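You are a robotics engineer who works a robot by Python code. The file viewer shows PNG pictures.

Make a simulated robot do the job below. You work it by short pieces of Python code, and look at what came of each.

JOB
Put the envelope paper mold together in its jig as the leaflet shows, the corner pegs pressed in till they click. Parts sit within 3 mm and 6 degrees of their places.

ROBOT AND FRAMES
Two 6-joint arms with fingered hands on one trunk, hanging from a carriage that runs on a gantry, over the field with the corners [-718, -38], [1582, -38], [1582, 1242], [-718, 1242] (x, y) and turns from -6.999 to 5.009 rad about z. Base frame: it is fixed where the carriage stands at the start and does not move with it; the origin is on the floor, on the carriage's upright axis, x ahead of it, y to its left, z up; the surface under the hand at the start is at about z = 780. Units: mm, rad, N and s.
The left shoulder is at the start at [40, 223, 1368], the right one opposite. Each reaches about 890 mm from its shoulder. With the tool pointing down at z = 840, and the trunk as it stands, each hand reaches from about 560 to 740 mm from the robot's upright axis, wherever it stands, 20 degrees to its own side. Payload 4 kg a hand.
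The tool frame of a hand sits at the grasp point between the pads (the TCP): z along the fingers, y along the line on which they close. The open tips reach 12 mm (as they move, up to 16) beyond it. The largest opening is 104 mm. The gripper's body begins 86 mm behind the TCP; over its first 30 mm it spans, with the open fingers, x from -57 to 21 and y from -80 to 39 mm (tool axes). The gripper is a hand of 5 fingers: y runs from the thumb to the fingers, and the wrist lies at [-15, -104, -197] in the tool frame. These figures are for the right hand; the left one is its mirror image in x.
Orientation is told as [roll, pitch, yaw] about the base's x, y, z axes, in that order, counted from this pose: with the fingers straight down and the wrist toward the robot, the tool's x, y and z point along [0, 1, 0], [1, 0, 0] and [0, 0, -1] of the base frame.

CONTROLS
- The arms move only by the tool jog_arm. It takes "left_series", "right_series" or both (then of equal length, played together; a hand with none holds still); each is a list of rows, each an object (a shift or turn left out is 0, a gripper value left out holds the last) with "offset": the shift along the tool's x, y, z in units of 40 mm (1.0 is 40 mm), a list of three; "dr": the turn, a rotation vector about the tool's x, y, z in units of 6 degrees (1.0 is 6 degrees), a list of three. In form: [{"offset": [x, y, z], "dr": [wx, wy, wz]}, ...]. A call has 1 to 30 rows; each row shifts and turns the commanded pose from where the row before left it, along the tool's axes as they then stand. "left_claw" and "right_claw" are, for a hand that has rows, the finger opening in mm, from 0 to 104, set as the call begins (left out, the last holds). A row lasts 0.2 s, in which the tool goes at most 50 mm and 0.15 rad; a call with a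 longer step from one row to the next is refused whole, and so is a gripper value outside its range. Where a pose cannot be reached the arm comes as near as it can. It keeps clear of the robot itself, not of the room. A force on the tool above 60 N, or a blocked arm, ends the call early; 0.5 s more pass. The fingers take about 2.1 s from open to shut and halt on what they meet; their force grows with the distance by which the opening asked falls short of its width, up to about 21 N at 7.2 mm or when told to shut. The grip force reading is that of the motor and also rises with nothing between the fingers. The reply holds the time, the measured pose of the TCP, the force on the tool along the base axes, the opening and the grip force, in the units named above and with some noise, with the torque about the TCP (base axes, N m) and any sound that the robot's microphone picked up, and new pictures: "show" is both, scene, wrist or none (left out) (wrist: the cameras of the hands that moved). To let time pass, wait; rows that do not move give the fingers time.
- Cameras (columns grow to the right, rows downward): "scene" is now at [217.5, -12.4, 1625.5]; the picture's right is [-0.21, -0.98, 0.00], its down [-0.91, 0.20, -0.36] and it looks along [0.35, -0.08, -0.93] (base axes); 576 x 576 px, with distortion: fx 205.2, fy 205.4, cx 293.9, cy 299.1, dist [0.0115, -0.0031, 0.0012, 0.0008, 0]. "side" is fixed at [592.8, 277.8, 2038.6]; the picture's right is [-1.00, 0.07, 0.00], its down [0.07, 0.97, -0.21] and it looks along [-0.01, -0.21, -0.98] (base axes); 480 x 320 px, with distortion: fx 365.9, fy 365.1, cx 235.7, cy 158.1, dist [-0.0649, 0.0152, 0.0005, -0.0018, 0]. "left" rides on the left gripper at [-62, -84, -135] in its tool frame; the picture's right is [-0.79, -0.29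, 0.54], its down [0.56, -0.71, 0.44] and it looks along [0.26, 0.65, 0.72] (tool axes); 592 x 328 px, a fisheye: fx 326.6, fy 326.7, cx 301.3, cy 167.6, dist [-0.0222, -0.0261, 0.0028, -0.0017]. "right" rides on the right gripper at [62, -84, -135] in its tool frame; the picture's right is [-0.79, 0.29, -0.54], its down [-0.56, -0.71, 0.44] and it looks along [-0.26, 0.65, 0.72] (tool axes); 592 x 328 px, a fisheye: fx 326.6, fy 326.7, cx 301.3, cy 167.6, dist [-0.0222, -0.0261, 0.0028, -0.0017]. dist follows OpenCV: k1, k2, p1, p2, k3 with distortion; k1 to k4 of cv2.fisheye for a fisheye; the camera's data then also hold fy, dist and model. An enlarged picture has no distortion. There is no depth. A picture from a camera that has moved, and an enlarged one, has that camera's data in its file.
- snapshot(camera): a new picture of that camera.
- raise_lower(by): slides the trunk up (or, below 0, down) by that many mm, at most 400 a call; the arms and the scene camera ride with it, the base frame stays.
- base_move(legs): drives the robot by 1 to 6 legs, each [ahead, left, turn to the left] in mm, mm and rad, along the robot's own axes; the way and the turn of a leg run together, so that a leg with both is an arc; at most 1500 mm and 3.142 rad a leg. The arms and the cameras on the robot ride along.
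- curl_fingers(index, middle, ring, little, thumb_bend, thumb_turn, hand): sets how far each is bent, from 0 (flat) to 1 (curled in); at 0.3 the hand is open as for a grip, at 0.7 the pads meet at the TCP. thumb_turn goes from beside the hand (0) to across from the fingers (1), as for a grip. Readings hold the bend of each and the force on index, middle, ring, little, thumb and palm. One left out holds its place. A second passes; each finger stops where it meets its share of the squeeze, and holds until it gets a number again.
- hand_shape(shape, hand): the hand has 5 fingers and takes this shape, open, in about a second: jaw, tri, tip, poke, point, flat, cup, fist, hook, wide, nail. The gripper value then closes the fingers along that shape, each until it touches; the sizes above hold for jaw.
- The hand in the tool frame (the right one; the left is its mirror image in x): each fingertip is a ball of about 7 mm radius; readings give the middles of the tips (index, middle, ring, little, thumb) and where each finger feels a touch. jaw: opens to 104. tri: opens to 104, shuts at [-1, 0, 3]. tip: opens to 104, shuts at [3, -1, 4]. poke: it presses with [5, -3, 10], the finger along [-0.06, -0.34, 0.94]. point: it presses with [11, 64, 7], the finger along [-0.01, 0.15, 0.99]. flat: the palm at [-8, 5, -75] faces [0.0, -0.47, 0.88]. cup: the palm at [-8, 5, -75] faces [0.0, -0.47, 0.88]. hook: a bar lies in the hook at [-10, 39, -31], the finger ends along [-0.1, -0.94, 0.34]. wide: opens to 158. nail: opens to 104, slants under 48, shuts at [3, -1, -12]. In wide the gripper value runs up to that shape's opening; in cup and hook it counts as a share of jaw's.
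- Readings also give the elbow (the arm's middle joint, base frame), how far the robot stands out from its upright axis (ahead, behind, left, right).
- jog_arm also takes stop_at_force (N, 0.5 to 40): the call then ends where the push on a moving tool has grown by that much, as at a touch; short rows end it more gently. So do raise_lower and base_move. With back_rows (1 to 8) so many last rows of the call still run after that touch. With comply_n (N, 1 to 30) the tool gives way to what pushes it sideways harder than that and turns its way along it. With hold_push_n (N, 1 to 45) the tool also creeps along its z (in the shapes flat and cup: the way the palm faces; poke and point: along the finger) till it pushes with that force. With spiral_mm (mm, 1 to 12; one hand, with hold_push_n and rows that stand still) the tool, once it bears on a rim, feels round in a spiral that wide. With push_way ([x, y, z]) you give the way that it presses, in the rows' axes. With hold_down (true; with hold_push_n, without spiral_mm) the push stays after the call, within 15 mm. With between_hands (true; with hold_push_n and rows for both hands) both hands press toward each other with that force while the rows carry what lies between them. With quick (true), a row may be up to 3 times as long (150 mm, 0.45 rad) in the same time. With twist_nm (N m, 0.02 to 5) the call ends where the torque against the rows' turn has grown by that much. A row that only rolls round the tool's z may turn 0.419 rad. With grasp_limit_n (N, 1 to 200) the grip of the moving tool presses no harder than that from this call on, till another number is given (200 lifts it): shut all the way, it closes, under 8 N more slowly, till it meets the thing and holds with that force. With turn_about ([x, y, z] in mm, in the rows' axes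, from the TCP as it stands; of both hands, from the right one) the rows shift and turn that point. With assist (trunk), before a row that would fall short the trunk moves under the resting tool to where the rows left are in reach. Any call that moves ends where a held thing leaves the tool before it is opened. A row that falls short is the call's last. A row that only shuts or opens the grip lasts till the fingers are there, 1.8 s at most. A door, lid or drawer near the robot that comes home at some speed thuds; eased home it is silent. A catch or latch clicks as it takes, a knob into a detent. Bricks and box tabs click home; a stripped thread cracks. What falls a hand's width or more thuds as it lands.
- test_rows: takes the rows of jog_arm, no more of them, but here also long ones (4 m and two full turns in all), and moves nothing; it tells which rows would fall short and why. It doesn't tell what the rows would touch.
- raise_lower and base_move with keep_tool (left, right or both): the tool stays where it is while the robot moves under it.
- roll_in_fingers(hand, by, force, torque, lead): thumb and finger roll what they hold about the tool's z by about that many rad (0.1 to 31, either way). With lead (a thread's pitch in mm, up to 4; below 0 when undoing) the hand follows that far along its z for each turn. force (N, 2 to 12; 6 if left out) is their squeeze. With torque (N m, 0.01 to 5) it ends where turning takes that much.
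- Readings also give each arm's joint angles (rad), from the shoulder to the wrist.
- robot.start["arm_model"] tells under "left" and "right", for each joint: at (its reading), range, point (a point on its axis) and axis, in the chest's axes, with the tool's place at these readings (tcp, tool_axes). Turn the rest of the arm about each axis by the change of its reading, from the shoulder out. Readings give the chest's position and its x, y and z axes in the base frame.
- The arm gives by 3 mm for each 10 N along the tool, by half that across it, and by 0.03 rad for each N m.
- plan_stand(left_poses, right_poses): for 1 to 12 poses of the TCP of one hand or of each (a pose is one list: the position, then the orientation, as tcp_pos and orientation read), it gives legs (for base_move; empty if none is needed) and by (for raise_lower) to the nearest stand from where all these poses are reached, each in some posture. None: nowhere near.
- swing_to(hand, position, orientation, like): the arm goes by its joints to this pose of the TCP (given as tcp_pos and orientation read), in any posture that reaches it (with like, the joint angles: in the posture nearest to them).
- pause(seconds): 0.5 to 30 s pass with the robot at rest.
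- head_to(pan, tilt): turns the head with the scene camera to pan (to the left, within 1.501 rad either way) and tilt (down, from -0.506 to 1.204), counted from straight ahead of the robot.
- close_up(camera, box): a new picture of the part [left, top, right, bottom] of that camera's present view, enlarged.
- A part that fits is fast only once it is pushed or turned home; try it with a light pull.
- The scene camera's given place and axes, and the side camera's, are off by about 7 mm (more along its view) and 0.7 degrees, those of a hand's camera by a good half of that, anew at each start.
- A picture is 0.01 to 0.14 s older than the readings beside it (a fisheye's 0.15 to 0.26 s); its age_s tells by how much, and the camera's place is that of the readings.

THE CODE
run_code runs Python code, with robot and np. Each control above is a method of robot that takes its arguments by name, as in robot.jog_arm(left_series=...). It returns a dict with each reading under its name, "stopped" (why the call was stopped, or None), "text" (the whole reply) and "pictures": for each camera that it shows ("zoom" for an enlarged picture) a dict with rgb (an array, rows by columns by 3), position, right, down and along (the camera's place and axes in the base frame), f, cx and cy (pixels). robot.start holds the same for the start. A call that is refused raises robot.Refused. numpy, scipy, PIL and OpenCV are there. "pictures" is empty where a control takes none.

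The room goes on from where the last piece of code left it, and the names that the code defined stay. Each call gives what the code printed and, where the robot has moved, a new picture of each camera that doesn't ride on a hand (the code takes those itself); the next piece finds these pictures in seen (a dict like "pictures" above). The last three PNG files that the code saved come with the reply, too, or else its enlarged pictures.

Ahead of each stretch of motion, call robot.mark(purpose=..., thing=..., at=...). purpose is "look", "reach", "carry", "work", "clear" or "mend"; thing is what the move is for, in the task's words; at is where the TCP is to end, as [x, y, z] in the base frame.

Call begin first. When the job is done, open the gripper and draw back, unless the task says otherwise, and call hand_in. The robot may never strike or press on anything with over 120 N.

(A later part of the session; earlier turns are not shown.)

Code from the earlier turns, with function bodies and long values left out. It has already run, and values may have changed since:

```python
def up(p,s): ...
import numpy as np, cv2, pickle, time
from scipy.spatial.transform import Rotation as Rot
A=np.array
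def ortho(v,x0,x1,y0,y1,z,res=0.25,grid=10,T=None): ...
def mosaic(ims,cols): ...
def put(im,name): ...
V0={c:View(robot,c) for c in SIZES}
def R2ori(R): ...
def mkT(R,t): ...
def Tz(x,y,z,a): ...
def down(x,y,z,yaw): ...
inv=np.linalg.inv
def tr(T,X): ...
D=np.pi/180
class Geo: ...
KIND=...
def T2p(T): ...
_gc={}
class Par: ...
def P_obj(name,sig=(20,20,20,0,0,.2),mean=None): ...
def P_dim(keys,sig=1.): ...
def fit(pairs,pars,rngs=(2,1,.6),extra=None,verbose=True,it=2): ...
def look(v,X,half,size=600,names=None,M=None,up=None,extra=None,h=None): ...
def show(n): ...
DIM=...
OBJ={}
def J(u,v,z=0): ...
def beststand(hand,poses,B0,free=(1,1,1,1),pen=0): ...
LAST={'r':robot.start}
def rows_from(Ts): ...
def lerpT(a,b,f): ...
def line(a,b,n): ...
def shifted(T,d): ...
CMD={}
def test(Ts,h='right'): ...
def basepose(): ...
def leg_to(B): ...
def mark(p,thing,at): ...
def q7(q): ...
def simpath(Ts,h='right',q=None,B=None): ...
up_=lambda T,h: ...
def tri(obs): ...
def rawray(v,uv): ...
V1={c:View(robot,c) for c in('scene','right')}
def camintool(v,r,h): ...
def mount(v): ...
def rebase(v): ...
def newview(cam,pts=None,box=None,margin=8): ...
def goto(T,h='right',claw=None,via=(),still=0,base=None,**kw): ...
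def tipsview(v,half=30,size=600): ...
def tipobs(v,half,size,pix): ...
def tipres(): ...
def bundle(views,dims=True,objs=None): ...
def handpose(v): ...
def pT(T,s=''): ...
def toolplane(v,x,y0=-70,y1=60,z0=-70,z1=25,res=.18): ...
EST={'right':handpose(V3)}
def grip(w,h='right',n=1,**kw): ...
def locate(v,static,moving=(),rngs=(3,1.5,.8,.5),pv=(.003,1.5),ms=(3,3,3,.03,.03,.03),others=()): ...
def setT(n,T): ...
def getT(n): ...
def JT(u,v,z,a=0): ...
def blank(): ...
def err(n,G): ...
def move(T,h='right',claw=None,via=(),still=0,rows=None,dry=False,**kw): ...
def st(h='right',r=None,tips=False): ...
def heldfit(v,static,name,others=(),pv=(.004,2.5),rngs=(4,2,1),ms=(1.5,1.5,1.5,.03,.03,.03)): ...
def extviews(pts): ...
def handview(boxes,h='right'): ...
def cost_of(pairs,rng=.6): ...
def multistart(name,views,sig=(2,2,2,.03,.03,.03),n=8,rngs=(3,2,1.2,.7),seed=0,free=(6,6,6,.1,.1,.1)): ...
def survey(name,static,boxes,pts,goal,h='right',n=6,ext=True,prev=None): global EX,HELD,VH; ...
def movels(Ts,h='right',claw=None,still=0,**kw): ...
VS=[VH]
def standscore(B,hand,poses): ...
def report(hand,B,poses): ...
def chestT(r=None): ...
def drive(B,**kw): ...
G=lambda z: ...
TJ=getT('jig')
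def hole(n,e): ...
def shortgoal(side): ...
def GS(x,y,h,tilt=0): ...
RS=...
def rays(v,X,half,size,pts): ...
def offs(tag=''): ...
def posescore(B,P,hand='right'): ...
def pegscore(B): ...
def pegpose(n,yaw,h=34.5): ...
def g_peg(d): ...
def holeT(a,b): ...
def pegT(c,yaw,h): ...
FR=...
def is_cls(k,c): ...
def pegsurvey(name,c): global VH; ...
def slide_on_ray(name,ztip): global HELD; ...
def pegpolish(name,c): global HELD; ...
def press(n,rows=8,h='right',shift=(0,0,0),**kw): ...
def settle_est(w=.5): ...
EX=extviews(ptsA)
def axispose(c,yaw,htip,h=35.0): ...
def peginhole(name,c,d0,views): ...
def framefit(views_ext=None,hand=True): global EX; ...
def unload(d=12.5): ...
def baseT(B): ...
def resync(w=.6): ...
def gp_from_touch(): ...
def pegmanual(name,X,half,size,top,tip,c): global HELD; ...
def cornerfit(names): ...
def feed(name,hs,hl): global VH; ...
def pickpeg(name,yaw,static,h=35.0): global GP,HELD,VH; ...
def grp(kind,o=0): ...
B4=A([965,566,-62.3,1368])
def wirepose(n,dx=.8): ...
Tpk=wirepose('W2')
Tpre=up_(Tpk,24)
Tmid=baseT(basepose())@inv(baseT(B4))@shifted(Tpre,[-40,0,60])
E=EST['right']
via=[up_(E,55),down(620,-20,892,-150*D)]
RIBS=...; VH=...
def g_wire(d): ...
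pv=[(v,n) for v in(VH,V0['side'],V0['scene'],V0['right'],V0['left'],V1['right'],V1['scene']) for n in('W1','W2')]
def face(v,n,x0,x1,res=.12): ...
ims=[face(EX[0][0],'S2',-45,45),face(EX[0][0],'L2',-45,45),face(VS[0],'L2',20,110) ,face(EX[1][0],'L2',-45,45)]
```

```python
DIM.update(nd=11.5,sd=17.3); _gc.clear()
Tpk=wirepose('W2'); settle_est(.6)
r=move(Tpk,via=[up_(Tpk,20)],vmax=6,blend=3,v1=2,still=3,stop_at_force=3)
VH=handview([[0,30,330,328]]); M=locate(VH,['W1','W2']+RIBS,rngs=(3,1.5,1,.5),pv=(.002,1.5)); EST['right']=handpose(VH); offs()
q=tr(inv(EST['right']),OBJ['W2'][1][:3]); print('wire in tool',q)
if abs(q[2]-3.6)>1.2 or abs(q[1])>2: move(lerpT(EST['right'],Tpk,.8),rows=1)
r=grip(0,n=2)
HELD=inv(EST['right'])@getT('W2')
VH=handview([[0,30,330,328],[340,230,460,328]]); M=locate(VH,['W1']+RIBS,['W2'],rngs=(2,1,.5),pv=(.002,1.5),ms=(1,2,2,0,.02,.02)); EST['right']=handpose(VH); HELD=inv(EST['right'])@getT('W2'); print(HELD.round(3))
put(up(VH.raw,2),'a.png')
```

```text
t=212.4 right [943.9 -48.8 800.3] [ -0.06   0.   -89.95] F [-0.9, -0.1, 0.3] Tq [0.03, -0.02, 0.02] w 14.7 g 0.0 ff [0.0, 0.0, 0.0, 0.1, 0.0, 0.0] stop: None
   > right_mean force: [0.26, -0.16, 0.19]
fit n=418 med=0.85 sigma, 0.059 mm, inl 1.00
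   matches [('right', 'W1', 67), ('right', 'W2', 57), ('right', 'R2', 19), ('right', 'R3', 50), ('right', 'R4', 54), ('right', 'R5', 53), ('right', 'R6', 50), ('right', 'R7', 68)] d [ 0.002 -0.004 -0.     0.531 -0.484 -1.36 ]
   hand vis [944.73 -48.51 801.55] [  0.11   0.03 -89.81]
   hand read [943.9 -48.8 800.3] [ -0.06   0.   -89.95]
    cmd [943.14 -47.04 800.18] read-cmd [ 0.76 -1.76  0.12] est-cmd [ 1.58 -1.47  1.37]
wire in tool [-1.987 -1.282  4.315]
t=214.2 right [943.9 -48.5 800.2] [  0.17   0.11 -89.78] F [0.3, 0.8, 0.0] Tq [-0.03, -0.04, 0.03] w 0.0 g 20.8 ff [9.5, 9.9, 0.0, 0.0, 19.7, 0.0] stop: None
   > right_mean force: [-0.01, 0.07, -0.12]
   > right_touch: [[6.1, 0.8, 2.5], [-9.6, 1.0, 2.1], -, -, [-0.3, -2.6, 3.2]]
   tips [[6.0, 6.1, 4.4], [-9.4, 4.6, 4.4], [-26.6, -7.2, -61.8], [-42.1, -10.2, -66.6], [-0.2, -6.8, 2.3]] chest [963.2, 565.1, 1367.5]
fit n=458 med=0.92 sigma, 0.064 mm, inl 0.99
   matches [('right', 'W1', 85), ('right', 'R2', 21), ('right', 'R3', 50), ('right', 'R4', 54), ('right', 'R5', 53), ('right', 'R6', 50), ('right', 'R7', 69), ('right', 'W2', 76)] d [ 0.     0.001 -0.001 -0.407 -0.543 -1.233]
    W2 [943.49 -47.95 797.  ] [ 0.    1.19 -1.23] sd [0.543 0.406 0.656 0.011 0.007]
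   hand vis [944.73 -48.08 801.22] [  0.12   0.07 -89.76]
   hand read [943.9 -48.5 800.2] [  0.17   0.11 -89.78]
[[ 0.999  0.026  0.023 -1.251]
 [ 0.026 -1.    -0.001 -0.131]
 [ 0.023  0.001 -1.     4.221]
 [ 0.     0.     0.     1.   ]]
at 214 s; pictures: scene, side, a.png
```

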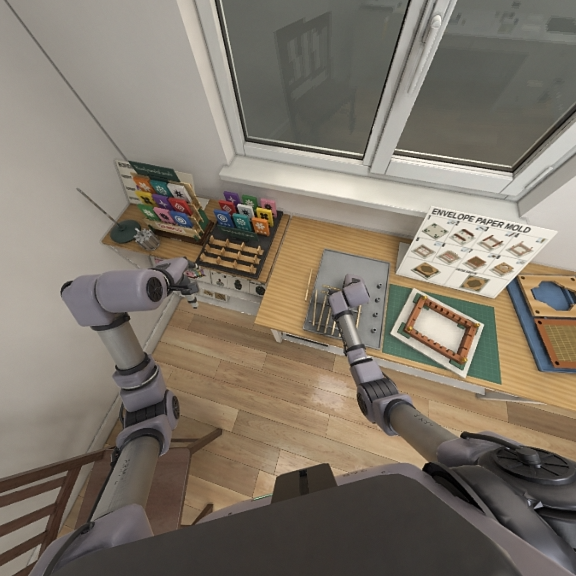

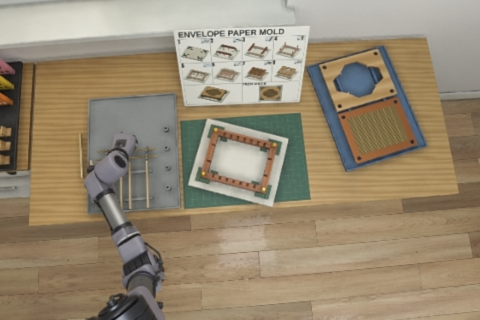

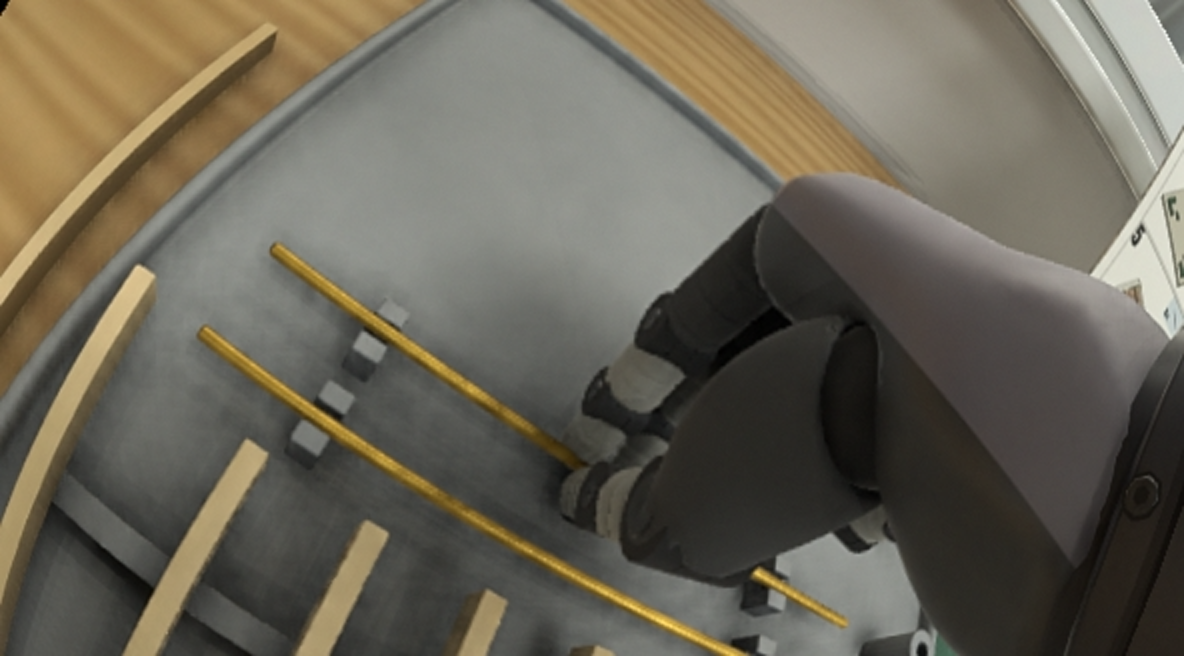

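```python
import inspect, os
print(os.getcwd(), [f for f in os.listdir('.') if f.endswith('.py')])
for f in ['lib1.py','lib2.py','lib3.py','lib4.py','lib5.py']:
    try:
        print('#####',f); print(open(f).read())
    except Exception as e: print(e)
blank()
```

```text
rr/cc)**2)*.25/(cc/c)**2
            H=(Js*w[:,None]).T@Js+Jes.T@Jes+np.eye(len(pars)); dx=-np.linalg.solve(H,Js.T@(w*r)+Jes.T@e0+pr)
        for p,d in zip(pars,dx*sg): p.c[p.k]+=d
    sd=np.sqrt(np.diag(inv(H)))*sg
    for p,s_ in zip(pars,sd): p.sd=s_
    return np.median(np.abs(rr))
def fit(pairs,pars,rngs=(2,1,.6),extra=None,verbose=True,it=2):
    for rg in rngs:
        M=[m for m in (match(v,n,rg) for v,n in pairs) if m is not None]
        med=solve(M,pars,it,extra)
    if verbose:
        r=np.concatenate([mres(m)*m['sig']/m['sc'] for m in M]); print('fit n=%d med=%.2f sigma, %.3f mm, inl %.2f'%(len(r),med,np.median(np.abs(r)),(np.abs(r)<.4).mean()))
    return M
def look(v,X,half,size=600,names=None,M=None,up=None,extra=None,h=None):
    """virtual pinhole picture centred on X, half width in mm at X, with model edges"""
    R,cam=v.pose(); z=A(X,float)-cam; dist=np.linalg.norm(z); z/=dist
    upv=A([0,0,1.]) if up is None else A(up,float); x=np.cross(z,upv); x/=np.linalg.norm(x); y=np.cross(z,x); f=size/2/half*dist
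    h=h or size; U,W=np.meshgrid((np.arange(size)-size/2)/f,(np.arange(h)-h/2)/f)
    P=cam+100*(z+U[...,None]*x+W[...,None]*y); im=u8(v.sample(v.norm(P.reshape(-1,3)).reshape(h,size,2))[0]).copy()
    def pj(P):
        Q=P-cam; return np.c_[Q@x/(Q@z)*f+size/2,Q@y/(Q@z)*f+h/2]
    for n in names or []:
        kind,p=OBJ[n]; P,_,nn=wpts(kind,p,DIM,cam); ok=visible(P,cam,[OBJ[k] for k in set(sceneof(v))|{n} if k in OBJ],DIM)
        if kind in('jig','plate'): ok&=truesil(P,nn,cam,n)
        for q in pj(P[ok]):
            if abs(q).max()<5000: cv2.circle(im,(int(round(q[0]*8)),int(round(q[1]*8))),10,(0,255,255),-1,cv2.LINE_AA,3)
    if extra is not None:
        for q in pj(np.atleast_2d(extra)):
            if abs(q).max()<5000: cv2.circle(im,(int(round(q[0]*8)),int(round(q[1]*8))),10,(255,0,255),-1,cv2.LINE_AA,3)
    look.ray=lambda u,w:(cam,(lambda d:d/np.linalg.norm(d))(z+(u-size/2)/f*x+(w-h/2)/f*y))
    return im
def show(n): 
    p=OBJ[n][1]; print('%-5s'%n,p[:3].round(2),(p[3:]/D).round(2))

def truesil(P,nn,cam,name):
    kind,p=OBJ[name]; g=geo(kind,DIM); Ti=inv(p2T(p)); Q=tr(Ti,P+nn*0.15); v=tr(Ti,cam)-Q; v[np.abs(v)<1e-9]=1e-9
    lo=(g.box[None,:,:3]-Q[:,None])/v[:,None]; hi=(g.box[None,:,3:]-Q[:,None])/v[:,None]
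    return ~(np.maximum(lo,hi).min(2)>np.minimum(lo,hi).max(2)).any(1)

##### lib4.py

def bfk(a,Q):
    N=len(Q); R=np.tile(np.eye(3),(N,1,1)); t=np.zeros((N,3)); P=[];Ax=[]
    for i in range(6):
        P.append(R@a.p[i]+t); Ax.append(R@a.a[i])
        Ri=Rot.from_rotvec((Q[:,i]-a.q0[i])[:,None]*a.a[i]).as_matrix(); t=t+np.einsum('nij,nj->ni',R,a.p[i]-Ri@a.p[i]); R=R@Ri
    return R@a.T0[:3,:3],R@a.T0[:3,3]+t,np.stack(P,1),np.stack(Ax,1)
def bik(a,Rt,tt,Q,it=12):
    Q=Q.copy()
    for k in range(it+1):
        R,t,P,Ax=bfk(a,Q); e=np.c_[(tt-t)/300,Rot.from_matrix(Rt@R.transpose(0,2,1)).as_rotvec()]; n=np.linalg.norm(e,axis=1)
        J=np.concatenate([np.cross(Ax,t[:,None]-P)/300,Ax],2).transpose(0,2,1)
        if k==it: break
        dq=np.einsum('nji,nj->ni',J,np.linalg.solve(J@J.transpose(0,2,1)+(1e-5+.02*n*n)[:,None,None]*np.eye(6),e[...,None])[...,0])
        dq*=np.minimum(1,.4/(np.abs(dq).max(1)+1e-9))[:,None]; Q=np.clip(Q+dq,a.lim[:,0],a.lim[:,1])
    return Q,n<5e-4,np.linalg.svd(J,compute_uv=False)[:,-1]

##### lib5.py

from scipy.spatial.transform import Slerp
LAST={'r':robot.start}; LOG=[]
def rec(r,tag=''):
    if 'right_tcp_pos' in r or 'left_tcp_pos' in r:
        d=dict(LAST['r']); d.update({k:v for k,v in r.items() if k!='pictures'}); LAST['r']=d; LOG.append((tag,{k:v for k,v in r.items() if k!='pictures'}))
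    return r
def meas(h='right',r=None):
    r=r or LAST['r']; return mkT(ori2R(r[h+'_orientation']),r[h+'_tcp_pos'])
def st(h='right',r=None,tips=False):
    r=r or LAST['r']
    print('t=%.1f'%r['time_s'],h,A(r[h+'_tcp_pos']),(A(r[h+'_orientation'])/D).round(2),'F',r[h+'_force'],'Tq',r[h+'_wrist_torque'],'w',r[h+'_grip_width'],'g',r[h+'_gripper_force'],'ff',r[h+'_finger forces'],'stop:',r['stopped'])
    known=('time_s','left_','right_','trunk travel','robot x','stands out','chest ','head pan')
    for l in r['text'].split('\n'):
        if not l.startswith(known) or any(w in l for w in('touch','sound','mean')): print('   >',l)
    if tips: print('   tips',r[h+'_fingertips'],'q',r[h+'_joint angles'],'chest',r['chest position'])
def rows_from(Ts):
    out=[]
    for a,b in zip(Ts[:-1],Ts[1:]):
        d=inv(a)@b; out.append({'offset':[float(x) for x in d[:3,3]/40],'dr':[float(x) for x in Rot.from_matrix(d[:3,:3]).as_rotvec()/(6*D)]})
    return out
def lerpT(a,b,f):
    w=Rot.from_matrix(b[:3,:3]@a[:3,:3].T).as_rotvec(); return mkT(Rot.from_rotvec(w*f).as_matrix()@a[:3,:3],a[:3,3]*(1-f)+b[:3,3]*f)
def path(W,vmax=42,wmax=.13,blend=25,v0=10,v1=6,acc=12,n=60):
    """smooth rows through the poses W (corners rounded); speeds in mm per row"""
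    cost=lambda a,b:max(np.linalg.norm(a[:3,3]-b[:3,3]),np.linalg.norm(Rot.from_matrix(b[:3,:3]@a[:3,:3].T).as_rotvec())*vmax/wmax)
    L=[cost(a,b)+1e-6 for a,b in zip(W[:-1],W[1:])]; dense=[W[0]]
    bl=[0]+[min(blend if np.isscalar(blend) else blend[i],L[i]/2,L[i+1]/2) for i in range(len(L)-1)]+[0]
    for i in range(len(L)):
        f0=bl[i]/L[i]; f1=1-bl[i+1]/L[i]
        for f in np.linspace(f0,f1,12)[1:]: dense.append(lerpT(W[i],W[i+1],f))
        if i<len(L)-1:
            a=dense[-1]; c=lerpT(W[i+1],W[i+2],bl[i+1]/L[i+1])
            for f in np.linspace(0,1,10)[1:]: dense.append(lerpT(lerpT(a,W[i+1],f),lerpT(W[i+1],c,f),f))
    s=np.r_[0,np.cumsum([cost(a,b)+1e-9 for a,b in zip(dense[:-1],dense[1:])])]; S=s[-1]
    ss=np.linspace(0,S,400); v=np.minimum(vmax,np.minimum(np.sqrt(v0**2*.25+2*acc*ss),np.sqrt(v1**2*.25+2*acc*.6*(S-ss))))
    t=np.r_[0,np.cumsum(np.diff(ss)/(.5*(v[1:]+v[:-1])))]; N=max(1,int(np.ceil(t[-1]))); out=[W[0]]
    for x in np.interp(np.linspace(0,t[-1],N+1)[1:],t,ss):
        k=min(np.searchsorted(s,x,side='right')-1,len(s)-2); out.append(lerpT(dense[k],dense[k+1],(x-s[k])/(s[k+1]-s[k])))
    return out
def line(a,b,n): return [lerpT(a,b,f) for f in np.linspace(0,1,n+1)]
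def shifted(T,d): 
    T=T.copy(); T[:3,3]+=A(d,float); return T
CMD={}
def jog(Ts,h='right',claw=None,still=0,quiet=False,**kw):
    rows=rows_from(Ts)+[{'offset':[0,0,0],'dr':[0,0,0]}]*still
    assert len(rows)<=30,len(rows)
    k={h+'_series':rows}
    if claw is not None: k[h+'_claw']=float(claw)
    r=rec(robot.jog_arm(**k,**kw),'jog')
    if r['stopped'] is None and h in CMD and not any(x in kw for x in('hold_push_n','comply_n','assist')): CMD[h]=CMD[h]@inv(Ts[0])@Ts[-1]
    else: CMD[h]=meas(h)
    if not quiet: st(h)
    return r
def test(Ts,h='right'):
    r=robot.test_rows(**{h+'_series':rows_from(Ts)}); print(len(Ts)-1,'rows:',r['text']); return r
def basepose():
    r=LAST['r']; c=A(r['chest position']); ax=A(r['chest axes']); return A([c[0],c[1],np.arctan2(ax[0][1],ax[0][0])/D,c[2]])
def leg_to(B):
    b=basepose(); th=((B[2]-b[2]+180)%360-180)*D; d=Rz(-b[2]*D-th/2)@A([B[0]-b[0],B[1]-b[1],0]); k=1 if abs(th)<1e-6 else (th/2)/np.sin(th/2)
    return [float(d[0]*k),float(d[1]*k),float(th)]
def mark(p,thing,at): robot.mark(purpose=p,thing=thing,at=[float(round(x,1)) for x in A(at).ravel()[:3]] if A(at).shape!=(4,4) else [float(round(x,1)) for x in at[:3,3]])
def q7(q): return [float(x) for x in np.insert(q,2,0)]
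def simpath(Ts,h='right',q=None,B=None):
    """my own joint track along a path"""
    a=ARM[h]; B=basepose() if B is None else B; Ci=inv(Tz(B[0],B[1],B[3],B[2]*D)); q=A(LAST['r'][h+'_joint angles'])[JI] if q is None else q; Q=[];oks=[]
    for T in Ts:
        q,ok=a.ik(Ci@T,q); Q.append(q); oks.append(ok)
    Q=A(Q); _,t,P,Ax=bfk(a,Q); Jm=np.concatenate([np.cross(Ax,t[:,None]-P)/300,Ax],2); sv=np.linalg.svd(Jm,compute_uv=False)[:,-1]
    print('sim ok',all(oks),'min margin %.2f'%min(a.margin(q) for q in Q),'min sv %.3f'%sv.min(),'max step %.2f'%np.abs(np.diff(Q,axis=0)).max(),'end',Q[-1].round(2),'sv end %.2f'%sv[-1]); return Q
at 214 s; pictures: z.png
```

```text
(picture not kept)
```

```python
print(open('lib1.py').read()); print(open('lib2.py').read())
blank()
```

```text

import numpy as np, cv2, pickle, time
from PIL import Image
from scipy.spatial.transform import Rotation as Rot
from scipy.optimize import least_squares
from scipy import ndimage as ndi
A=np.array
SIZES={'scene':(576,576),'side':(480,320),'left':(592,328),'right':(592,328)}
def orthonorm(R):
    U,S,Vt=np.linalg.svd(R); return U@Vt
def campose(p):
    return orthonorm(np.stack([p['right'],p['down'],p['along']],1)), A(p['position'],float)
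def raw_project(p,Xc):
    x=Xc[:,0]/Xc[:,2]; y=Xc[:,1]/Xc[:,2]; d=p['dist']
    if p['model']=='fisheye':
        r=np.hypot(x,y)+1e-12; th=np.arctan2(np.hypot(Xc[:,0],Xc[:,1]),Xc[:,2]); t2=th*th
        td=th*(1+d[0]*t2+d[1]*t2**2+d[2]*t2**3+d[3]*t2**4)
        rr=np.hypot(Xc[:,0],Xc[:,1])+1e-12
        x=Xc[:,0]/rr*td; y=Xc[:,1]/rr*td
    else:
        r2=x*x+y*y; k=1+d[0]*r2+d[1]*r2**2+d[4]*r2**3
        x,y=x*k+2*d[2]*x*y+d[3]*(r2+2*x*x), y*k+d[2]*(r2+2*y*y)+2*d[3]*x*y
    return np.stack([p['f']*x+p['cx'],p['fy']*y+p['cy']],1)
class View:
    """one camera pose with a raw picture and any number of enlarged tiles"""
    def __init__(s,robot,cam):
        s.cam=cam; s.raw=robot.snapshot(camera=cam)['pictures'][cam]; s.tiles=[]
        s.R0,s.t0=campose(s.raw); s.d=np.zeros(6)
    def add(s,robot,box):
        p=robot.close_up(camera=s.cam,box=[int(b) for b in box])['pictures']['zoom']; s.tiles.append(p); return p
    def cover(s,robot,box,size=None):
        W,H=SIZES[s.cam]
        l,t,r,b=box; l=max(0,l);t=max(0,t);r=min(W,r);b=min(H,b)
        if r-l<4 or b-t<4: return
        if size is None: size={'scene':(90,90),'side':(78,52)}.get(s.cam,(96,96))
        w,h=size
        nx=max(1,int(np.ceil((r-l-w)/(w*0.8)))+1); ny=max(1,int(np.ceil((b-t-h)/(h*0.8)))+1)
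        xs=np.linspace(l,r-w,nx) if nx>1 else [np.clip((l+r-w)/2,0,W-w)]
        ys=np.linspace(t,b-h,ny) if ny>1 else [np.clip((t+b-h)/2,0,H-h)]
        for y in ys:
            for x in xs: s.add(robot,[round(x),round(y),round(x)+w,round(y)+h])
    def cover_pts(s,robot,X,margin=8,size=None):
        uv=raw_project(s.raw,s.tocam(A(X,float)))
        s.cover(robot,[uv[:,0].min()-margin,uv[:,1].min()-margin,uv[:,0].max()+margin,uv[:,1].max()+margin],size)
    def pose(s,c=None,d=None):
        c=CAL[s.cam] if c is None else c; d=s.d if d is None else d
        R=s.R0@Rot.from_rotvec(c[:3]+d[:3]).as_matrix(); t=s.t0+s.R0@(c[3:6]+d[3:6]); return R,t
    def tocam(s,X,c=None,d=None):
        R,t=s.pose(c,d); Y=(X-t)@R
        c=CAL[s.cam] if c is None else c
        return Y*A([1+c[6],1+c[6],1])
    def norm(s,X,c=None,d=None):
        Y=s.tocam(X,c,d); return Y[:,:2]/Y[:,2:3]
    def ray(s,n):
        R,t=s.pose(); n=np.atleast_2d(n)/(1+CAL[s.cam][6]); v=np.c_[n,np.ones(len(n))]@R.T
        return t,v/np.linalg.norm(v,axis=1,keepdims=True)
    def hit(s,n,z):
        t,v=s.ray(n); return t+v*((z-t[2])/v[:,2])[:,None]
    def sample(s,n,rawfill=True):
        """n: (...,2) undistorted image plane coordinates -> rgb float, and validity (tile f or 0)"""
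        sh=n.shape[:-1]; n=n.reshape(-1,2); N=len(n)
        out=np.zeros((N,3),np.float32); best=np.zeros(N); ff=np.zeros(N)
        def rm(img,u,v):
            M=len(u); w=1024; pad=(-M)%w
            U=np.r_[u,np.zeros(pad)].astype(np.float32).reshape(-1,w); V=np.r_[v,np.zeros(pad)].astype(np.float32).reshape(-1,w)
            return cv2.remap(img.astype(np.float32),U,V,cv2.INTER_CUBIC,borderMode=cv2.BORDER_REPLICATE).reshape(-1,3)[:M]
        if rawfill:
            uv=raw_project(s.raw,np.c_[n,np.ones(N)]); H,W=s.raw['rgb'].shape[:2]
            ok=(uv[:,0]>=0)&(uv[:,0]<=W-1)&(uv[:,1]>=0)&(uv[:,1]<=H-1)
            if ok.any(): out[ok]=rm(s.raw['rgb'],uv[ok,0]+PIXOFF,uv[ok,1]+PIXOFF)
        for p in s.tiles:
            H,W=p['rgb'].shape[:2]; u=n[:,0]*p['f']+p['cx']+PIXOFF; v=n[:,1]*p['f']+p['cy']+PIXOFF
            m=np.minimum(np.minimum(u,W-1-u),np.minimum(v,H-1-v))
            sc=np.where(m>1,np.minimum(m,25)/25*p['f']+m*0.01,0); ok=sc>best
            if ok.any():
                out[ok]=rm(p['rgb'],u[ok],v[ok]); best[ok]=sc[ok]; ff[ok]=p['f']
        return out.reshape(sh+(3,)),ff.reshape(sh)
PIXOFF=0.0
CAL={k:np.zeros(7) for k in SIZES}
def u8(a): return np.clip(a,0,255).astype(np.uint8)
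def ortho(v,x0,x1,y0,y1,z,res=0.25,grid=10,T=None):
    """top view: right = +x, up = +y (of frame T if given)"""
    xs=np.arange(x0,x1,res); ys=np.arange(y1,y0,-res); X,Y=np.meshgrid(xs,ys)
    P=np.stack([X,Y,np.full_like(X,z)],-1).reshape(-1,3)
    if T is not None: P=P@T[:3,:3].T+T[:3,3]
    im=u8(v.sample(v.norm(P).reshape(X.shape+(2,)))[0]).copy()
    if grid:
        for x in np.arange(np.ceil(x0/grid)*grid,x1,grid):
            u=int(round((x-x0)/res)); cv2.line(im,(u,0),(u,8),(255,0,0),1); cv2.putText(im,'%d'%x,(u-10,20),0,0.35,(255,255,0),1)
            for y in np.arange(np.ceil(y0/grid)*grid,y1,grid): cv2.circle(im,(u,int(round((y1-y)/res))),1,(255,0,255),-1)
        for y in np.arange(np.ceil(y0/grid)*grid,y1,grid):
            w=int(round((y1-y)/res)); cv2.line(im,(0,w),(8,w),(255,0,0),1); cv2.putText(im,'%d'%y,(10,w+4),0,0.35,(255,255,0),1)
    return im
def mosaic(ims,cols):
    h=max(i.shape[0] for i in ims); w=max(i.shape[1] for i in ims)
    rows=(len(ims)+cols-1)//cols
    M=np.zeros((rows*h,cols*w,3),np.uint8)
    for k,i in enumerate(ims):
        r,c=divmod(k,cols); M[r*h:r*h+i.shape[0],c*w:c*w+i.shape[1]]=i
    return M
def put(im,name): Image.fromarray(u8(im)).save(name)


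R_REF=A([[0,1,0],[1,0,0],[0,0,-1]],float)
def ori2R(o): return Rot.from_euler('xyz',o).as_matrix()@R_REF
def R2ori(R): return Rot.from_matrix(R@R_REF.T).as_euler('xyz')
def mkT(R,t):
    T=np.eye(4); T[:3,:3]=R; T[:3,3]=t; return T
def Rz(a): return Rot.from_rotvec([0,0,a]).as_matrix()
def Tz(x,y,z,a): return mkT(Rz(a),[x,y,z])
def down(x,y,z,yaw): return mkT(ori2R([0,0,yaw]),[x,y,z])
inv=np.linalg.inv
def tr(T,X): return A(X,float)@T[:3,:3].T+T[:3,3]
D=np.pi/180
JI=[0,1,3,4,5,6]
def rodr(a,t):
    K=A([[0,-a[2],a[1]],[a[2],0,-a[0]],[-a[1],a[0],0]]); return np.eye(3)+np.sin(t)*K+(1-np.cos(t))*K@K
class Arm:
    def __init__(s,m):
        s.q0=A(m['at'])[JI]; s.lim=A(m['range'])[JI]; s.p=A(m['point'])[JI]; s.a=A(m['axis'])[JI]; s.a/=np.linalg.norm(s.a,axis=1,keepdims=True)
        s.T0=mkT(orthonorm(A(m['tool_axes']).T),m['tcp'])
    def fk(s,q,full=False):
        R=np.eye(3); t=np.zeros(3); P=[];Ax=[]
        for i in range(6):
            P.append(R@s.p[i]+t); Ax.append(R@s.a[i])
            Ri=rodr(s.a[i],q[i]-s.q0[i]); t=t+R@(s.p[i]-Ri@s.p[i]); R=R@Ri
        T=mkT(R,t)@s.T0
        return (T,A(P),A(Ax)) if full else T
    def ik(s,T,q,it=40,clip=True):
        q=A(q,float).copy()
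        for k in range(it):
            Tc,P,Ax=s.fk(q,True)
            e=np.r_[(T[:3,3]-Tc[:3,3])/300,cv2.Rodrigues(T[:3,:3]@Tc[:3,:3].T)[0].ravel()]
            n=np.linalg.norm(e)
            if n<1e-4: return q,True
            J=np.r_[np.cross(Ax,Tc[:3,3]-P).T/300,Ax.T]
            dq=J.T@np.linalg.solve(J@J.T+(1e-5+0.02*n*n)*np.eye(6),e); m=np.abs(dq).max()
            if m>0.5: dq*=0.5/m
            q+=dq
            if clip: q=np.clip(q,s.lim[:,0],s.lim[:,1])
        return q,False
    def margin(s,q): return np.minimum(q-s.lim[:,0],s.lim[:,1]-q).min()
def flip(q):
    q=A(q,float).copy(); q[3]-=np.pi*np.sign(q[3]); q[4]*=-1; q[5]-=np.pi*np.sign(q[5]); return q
at 214 s; pictures: z.png
```

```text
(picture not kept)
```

```python
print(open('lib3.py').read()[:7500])
blank()
```

```text
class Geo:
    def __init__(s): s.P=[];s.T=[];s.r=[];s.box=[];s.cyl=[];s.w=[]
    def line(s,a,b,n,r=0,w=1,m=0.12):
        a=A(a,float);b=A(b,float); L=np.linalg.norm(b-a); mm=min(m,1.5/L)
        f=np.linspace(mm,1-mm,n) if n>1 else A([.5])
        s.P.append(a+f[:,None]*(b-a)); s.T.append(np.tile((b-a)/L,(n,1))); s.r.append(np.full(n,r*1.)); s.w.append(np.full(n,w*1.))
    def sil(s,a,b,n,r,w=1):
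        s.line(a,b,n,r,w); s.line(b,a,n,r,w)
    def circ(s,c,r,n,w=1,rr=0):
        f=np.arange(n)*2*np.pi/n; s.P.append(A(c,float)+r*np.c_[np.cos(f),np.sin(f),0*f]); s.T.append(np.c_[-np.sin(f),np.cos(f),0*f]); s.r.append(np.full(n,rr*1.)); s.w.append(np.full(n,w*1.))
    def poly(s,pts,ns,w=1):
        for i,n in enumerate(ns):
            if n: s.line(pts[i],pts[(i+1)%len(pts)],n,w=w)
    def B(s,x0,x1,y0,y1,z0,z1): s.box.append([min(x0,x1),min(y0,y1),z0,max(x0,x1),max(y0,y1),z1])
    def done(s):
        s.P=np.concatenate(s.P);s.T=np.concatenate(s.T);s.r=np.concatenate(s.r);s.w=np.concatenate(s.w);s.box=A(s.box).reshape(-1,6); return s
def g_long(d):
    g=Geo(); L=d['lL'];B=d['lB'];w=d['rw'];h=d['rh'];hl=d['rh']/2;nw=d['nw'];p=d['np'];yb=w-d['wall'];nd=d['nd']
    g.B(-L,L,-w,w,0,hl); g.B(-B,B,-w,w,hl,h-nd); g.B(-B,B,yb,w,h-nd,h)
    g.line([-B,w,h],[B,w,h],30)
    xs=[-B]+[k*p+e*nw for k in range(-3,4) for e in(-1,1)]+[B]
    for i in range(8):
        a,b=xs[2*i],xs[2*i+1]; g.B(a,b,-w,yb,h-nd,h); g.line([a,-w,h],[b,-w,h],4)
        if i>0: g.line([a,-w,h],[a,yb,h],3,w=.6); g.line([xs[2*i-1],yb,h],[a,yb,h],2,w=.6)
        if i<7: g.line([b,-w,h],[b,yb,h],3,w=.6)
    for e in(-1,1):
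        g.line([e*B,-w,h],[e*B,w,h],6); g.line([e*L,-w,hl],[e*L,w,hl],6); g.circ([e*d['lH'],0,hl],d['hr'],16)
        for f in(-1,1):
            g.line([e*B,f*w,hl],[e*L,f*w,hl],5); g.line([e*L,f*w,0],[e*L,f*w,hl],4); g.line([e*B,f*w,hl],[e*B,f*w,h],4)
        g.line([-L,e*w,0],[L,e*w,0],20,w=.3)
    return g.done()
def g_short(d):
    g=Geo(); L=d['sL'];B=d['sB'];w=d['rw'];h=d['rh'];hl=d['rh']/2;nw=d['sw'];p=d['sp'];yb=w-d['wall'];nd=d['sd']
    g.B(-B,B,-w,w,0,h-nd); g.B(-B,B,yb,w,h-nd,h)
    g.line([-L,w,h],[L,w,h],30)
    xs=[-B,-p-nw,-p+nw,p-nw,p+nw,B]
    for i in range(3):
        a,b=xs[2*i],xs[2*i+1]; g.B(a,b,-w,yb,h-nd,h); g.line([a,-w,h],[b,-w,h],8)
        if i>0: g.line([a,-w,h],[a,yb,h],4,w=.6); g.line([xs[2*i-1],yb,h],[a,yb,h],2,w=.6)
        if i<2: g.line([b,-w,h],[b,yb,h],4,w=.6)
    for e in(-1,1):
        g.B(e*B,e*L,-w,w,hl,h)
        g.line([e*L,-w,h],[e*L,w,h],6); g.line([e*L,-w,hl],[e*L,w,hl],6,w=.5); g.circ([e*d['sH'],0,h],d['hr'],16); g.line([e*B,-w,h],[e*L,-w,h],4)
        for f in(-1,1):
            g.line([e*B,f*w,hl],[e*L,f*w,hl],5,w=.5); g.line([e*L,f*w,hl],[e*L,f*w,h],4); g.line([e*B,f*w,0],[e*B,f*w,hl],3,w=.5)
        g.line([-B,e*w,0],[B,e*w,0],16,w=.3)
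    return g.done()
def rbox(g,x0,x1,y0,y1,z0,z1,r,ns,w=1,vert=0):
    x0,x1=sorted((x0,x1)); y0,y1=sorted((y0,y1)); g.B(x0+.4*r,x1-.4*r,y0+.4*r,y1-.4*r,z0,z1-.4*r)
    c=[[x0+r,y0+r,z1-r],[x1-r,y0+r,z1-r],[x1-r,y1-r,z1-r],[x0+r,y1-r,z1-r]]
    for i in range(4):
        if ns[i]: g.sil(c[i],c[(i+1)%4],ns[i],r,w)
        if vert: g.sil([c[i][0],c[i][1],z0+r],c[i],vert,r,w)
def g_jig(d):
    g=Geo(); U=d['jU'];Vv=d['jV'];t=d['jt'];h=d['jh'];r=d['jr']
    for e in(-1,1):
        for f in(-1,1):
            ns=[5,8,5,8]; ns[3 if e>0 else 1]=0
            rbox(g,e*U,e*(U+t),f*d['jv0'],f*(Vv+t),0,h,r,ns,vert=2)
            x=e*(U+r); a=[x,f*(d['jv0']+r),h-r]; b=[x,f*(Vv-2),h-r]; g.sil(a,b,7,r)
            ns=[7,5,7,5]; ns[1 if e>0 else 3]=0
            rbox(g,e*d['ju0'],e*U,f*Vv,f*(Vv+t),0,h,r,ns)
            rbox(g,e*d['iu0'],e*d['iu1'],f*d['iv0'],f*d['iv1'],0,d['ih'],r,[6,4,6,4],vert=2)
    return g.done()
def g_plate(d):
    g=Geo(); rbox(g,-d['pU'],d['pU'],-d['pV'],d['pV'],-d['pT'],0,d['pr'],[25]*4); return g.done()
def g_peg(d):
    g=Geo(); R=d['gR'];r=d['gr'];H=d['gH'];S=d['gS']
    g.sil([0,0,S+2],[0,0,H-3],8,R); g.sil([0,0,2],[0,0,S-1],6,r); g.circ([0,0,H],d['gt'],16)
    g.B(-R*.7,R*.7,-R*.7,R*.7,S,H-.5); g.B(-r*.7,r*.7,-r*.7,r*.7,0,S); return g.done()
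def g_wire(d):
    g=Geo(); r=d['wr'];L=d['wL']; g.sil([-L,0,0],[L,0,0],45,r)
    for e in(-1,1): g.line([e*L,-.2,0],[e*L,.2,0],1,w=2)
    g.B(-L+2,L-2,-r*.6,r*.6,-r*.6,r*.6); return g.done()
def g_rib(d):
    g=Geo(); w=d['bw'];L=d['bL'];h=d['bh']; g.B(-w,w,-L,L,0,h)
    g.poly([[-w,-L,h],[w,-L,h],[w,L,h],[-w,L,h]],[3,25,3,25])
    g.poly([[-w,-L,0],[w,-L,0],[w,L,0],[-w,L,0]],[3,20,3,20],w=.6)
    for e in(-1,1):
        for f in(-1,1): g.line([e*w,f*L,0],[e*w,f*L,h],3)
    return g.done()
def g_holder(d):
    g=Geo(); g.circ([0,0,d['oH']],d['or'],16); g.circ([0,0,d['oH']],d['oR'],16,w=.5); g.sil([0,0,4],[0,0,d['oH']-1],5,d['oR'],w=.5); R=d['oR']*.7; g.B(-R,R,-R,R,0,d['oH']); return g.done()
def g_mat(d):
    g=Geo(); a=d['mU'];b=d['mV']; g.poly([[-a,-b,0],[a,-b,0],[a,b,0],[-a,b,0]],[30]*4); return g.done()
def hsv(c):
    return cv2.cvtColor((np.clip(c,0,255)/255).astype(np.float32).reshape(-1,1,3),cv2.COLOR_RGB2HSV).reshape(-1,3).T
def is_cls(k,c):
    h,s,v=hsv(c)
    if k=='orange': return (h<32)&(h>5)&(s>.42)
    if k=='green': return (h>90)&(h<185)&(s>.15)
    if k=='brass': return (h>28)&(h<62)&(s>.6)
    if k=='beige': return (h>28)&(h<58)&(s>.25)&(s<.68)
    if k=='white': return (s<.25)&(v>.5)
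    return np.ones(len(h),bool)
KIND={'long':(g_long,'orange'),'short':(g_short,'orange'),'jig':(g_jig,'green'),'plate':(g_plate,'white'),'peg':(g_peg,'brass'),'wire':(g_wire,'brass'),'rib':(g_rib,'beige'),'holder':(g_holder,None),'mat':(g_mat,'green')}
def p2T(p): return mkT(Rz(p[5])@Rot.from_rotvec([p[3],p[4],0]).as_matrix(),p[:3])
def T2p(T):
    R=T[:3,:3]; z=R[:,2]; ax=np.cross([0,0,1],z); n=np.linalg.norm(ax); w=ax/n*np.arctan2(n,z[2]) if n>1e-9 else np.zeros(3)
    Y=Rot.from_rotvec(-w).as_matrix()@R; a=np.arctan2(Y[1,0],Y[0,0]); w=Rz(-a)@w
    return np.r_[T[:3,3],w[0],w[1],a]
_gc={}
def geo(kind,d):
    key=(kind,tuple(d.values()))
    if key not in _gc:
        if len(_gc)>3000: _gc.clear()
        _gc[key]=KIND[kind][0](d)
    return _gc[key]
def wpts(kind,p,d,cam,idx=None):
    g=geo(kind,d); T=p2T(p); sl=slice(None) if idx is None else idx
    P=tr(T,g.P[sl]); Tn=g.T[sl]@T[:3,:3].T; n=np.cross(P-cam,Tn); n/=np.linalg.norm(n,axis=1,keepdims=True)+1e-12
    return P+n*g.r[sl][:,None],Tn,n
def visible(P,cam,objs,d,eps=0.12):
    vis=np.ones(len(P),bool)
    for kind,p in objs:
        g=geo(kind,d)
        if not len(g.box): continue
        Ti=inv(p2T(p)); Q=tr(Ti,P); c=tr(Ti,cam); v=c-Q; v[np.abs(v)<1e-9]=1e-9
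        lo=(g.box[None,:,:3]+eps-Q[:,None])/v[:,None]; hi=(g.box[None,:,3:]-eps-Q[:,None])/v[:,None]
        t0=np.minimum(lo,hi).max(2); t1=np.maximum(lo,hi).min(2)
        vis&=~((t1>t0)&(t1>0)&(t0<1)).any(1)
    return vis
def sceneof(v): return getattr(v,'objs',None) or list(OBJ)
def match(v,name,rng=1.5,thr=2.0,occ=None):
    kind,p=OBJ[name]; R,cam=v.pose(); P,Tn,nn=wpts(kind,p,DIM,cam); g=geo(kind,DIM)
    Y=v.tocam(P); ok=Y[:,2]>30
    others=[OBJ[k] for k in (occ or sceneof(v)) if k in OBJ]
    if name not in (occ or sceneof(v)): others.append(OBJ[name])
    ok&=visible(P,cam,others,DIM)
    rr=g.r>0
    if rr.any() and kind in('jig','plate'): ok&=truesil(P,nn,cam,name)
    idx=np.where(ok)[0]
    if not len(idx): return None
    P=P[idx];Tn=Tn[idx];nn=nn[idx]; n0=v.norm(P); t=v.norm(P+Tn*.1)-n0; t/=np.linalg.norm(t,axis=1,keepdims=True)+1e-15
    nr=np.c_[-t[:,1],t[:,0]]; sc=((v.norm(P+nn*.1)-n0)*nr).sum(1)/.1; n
at 214 s; pictures: z.png
```

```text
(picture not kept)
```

```python
import types
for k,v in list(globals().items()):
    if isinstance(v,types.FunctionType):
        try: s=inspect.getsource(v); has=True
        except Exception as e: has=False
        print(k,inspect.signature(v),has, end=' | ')
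print()
print(DIM); 
for n in OBJ: show(n)
print(KIND.keys())
blank()
```

```text
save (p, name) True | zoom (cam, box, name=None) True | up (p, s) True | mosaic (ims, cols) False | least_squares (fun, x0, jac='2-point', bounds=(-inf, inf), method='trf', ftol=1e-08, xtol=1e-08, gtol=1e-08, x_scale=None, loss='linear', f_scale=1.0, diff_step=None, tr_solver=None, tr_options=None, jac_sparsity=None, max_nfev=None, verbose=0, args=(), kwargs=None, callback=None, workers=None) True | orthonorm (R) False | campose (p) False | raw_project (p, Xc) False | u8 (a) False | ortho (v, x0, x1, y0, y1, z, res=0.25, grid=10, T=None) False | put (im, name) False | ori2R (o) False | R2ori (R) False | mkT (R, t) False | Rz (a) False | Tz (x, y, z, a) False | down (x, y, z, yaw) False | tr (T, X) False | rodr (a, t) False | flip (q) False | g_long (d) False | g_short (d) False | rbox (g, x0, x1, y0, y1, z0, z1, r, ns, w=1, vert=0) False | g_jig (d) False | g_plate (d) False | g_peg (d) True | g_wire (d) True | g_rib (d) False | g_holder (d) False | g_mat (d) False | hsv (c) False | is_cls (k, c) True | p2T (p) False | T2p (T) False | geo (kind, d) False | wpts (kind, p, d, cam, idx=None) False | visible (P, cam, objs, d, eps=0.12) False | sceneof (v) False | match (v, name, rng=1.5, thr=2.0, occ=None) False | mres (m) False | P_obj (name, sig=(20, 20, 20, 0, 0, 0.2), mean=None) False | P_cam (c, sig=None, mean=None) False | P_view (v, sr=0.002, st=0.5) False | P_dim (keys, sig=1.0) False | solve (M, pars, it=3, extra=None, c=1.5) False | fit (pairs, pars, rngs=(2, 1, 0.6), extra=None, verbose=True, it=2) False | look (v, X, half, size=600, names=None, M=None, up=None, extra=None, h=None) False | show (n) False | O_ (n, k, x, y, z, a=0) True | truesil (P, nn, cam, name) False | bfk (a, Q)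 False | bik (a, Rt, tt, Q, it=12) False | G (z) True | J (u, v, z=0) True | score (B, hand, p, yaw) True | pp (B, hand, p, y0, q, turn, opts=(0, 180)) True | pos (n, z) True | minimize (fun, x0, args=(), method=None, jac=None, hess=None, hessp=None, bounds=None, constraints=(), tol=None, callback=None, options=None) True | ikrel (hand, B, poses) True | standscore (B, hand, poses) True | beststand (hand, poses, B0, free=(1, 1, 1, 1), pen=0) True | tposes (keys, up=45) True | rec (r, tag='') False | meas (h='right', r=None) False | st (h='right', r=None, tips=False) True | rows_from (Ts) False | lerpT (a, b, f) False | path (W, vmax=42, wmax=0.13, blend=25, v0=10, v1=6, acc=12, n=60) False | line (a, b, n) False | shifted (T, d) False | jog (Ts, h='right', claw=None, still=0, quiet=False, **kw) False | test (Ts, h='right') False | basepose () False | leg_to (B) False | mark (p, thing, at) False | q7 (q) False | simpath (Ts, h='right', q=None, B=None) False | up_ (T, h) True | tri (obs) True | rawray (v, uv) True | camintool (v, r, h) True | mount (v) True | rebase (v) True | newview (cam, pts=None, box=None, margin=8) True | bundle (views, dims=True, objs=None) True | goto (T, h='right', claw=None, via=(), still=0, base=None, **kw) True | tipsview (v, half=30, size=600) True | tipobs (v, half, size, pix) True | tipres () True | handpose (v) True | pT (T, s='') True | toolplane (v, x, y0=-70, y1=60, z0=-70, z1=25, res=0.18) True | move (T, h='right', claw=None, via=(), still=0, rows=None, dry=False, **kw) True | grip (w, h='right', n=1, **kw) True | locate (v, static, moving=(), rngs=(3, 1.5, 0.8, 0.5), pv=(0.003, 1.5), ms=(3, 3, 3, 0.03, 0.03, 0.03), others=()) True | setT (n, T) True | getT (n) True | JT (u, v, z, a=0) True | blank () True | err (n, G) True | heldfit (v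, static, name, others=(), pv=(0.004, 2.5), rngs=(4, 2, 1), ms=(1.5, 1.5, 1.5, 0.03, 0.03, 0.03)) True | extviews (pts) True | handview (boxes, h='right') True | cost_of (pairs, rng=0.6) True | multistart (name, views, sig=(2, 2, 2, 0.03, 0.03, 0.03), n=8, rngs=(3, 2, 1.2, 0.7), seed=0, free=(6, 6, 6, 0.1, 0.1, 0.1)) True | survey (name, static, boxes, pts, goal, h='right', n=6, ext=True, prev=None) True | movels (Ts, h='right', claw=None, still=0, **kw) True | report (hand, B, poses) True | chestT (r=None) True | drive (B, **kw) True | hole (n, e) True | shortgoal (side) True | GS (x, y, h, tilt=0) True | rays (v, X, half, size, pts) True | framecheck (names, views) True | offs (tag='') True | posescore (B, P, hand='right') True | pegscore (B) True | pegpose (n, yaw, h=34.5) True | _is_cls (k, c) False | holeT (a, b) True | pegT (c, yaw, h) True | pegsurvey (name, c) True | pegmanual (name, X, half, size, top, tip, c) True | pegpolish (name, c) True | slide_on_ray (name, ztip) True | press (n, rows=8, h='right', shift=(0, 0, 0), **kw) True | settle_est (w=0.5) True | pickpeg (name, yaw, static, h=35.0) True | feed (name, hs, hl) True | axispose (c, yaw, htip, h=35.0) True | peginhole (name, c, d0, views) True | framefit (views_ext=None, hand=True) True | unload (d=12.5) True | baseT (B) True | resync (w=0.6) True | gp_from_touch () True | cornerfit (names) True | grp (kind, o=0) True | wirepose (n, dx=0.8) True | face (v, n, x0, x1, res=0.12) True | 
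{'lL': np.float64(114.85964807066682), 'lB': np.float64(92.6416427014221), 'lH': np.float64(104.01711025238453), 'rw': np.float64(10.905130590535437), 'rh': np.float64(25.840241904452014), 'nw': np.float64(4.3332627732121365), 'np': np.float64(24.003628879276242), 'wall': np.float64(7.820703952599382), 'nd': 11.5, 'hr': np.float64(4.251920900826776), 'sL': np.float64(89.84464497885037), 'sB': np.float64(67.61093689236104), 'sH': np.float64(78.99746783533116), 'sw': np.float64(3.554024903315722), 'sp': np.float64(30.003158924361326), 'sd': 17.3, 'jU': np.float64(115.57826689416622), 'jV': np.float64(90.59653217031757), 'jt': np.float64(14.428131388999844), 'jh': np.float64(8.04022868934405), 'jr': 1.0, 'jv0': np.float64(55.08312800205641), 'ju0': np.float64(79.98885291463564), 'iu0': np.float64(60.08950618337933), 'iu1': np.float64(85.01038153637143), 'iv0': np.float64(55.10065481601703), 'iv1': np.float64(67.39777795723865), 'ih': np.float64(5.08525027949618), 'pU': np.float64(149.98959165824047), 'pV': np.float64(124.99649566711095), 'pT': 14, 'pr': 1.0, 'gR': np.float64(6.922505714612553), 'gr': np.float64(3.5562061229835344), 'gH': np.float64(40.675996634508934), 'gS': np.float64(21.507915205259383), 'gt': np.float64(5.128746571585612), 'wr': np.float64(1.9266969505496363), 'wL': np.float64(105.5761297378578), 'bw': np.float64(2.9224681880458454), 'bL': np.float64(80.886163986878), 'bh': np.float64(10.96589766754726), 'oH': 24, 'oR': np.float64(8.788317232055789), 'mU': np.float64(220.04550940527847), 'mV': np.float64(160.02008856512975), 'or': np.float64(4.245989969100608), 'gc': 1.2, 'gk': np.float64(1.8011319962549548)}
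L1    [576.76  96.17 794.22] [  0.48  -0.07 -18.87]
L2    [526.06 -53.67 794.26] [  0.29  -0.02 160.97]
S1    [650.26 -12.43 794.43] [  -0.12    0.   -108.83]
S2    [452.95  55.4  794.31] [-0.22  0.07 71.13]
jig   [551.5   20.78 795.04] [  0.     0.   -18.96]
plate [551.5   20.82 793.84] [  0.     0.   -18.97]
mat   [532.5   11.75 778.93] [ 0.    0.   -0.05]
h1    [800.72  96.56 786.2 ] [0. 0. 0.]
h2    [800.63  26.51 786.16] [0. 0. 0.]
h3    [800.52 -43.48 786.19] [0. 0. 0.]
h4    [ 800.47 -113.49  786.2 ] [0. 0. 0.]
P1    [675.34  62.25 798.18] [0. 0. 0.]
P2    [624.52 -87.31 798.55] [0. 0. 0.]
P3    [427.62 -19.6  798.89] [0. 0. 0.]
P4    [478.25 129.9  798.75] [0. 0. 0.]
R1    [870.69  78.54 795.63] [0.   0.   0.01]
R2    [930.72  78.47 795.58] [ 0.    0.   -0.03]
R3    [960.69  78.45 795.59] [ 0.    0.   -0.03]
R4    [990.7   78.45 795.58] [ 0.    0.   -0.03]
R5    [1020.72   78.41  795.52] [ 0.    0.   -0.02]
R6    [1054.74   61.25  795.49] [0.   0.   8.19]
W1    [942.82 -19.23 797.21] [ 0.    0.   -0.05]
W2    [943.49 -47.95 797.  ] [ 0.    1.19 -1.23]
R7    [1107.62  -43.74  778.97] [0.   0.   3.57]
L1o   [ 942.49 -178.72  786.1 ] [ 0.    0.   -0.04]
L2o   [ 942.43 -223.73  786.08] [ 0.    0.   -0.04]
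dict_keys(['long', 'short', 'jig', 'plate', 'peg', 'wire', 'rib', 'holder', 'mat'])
at 214 s; pictures: z.png
```

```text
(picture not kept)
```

```python
print(RS,FR); print(HELD.round(3)); pT(EST['right']); pT(CMD['right'])
blank()
```

```text
[[0, 10, 300, 328], [340, 250, 440, 328]] ['jig', 'plate', 'L1', 'L2', 'S1', 'S2']
[[ 0.999  0.026  0.023 -1.251]
 [ 0.026 -1.    -0.001 -0.131]
 [ 0.023  0.001 -1.     4.221]
 [ 0.     0.     0.     1.   ]]
 [944.73 -48.08 801.22] [  0.12   0.07 -89.76]
 [943.14 -47.04 800.18] [  0.29   0.11 -89.74]
at 214 s; pictures: z.png
```

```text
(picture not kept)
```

```python
print(LAST['r']['text'])
# goal of wire from short rails' slots
def wiregoal(side):
    a=tr(getT('S1'),[-30*side,0,10.5]); b=tr(getT('S2'),[30*side,0,10.5])
    d=a-b; return Tz(*((a+b)/2),np.arctan2(d[1],d[0])),a,b
for s in(-1,1):
    Gw,a,b=wiregoal(s); print(tr(inv(TJ),a).round(2),tr(inv(TJ),b).round(2),T2p(Gw).round(3),T2p(Gw)[5]/D)
blank()
```

```text
time_s: 214.2
left_tcp_pos: [1396.4, 204.5, 1112.9]
left_orientation: [0.0, -0.001, -1.089]
left_force: [-0.4, -0.2, 0.4]
left_mean force: [0.12, -0.05, 0.24]
left_wrist_torque: [0.03, 0.01, 0.01]
left_grip_width: 103.4
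left_gripper_force: 0.1
left_shape: jaw
left_bend: [0.3, 0.3, 0.3, 0.3, 0.3, 0.98]
left_finger forces: [0.0, 0.0, 0.0, 0.1, 0.1, 0.0]
left_fingertips: [[-11.4, 58.3, 3.5], [9.9, 59.2, 3.5], [30.4, 58.9, 0.0], [55.5, 55.1, -18.0], [0.0, -59.4, 1.5]]
left_joint angles: [0.463, 0.314, 0.0, 2.046, -2.822, 1.84, -2.995]
left_elbow: [1355.9, 525.8, 1086.6]
right_tcp_pos: [943.9, -48.5, 800.2]
right_orientation: [0.003, 0.002, -1.567]
right_force: [0.3, 0.8, 0.0]
right_mean force: [-0.01, 0.07, -0.12]
right_wrist_torque: [-0.03, -0.04, 0.03]
right_grip_width: 0.0
right_gripper_force: 20.8
right_shape: tri
right_bend: [0.7, 0.7, 1.0, 1.0, 0.69, 1.0]
right_finger forces: [9.5, 9.9, 0.0, 0.0, 19.7, 0.0]
right_fingertips: [[6.0, 6.1, 4.4], [-9.4, 4.6, 4.4], [-26.6, -7.2, -61.8], [-42.1, -10.2, -66.6], [-0.2, -6.8, 2.3]]
right_touch: [[6.1, 0.8, 2.5], [-9.6, 1.0, 2.1], -, -, [-0.3, -2.6, 3.2]]
right_joint angles: [0.171, -0.033, 0.0, 1.314, -0.391, -0.929, 0.62]
right_elbow: [836.3, 350.9, 1032.4]
right joints allow a turn about the tool's z of: [1.571, -2.094]
trunk travel left (down, up): [-621.0, 179.0]
robot x, y, heading: [964.5, 564.8, -1.085]
stands out: [596.0, 94.0, 392.0, 367.0]
chest position: [963.2, 565.1, 1367.5]
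chest axes: [[0.4616, -0.8871, -0.0001], [0.8871, 0.4616, 0.0], [0.0, -0.0001, 1.0]]
head pan, tilt: [-0.211, 1.201]
[104.28 -29.32   9.89] [-104.44  -29.26    9.81] [541.906  -6.897 804.886   0.      0.     -0.331] -18.974413495963706
[104.14  30.68   9.9 ] [-104.53   30.74    9.73] [561.292  49.885 804.85    0.      0.     -0.331] -18.974424743439283
at 214 s; pictures: z.png
```

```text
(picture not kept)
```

```python
GW=wiregoal(-1)[0]
# wire x axis direction in hand
print(T2p(EST['right']@HELD).round(3))
H0=HELD.copy(); H0[:3,:3]=Rot.from_rotvec([0,0,1.5*D]).as_matrix()@np.diag([1,-1,-1.])
Gt=GW@inv(H0); pT(Gt)
if abs(R2ori(Gt[:3,:3])[2]/D+109)>30: GW=GW@Tz(0,0,0,np.pi); Gt=GW@inv(H0); pT(Gt)
E=EST['right']
via=[up_(E,62),up_(Gt,56)]
ok=move(up_(Gt,22),via=via,blend=[28,18],dry=True)
print(ok)
```

```text
[943.489 -47.953 797.     -0.      0.021  -0.021]
 [543.06  -7.4  809.11] [   0.      0.   -107.47]
sim ok True min margin 0.36 min sv 0.174 max step 0.13 end [-0.55  0.92  1.54  0.18 -0.64  1.29] sv end 0.24
16 rows: every row is in reach
True
at 214 s; pictures: scene, side
```

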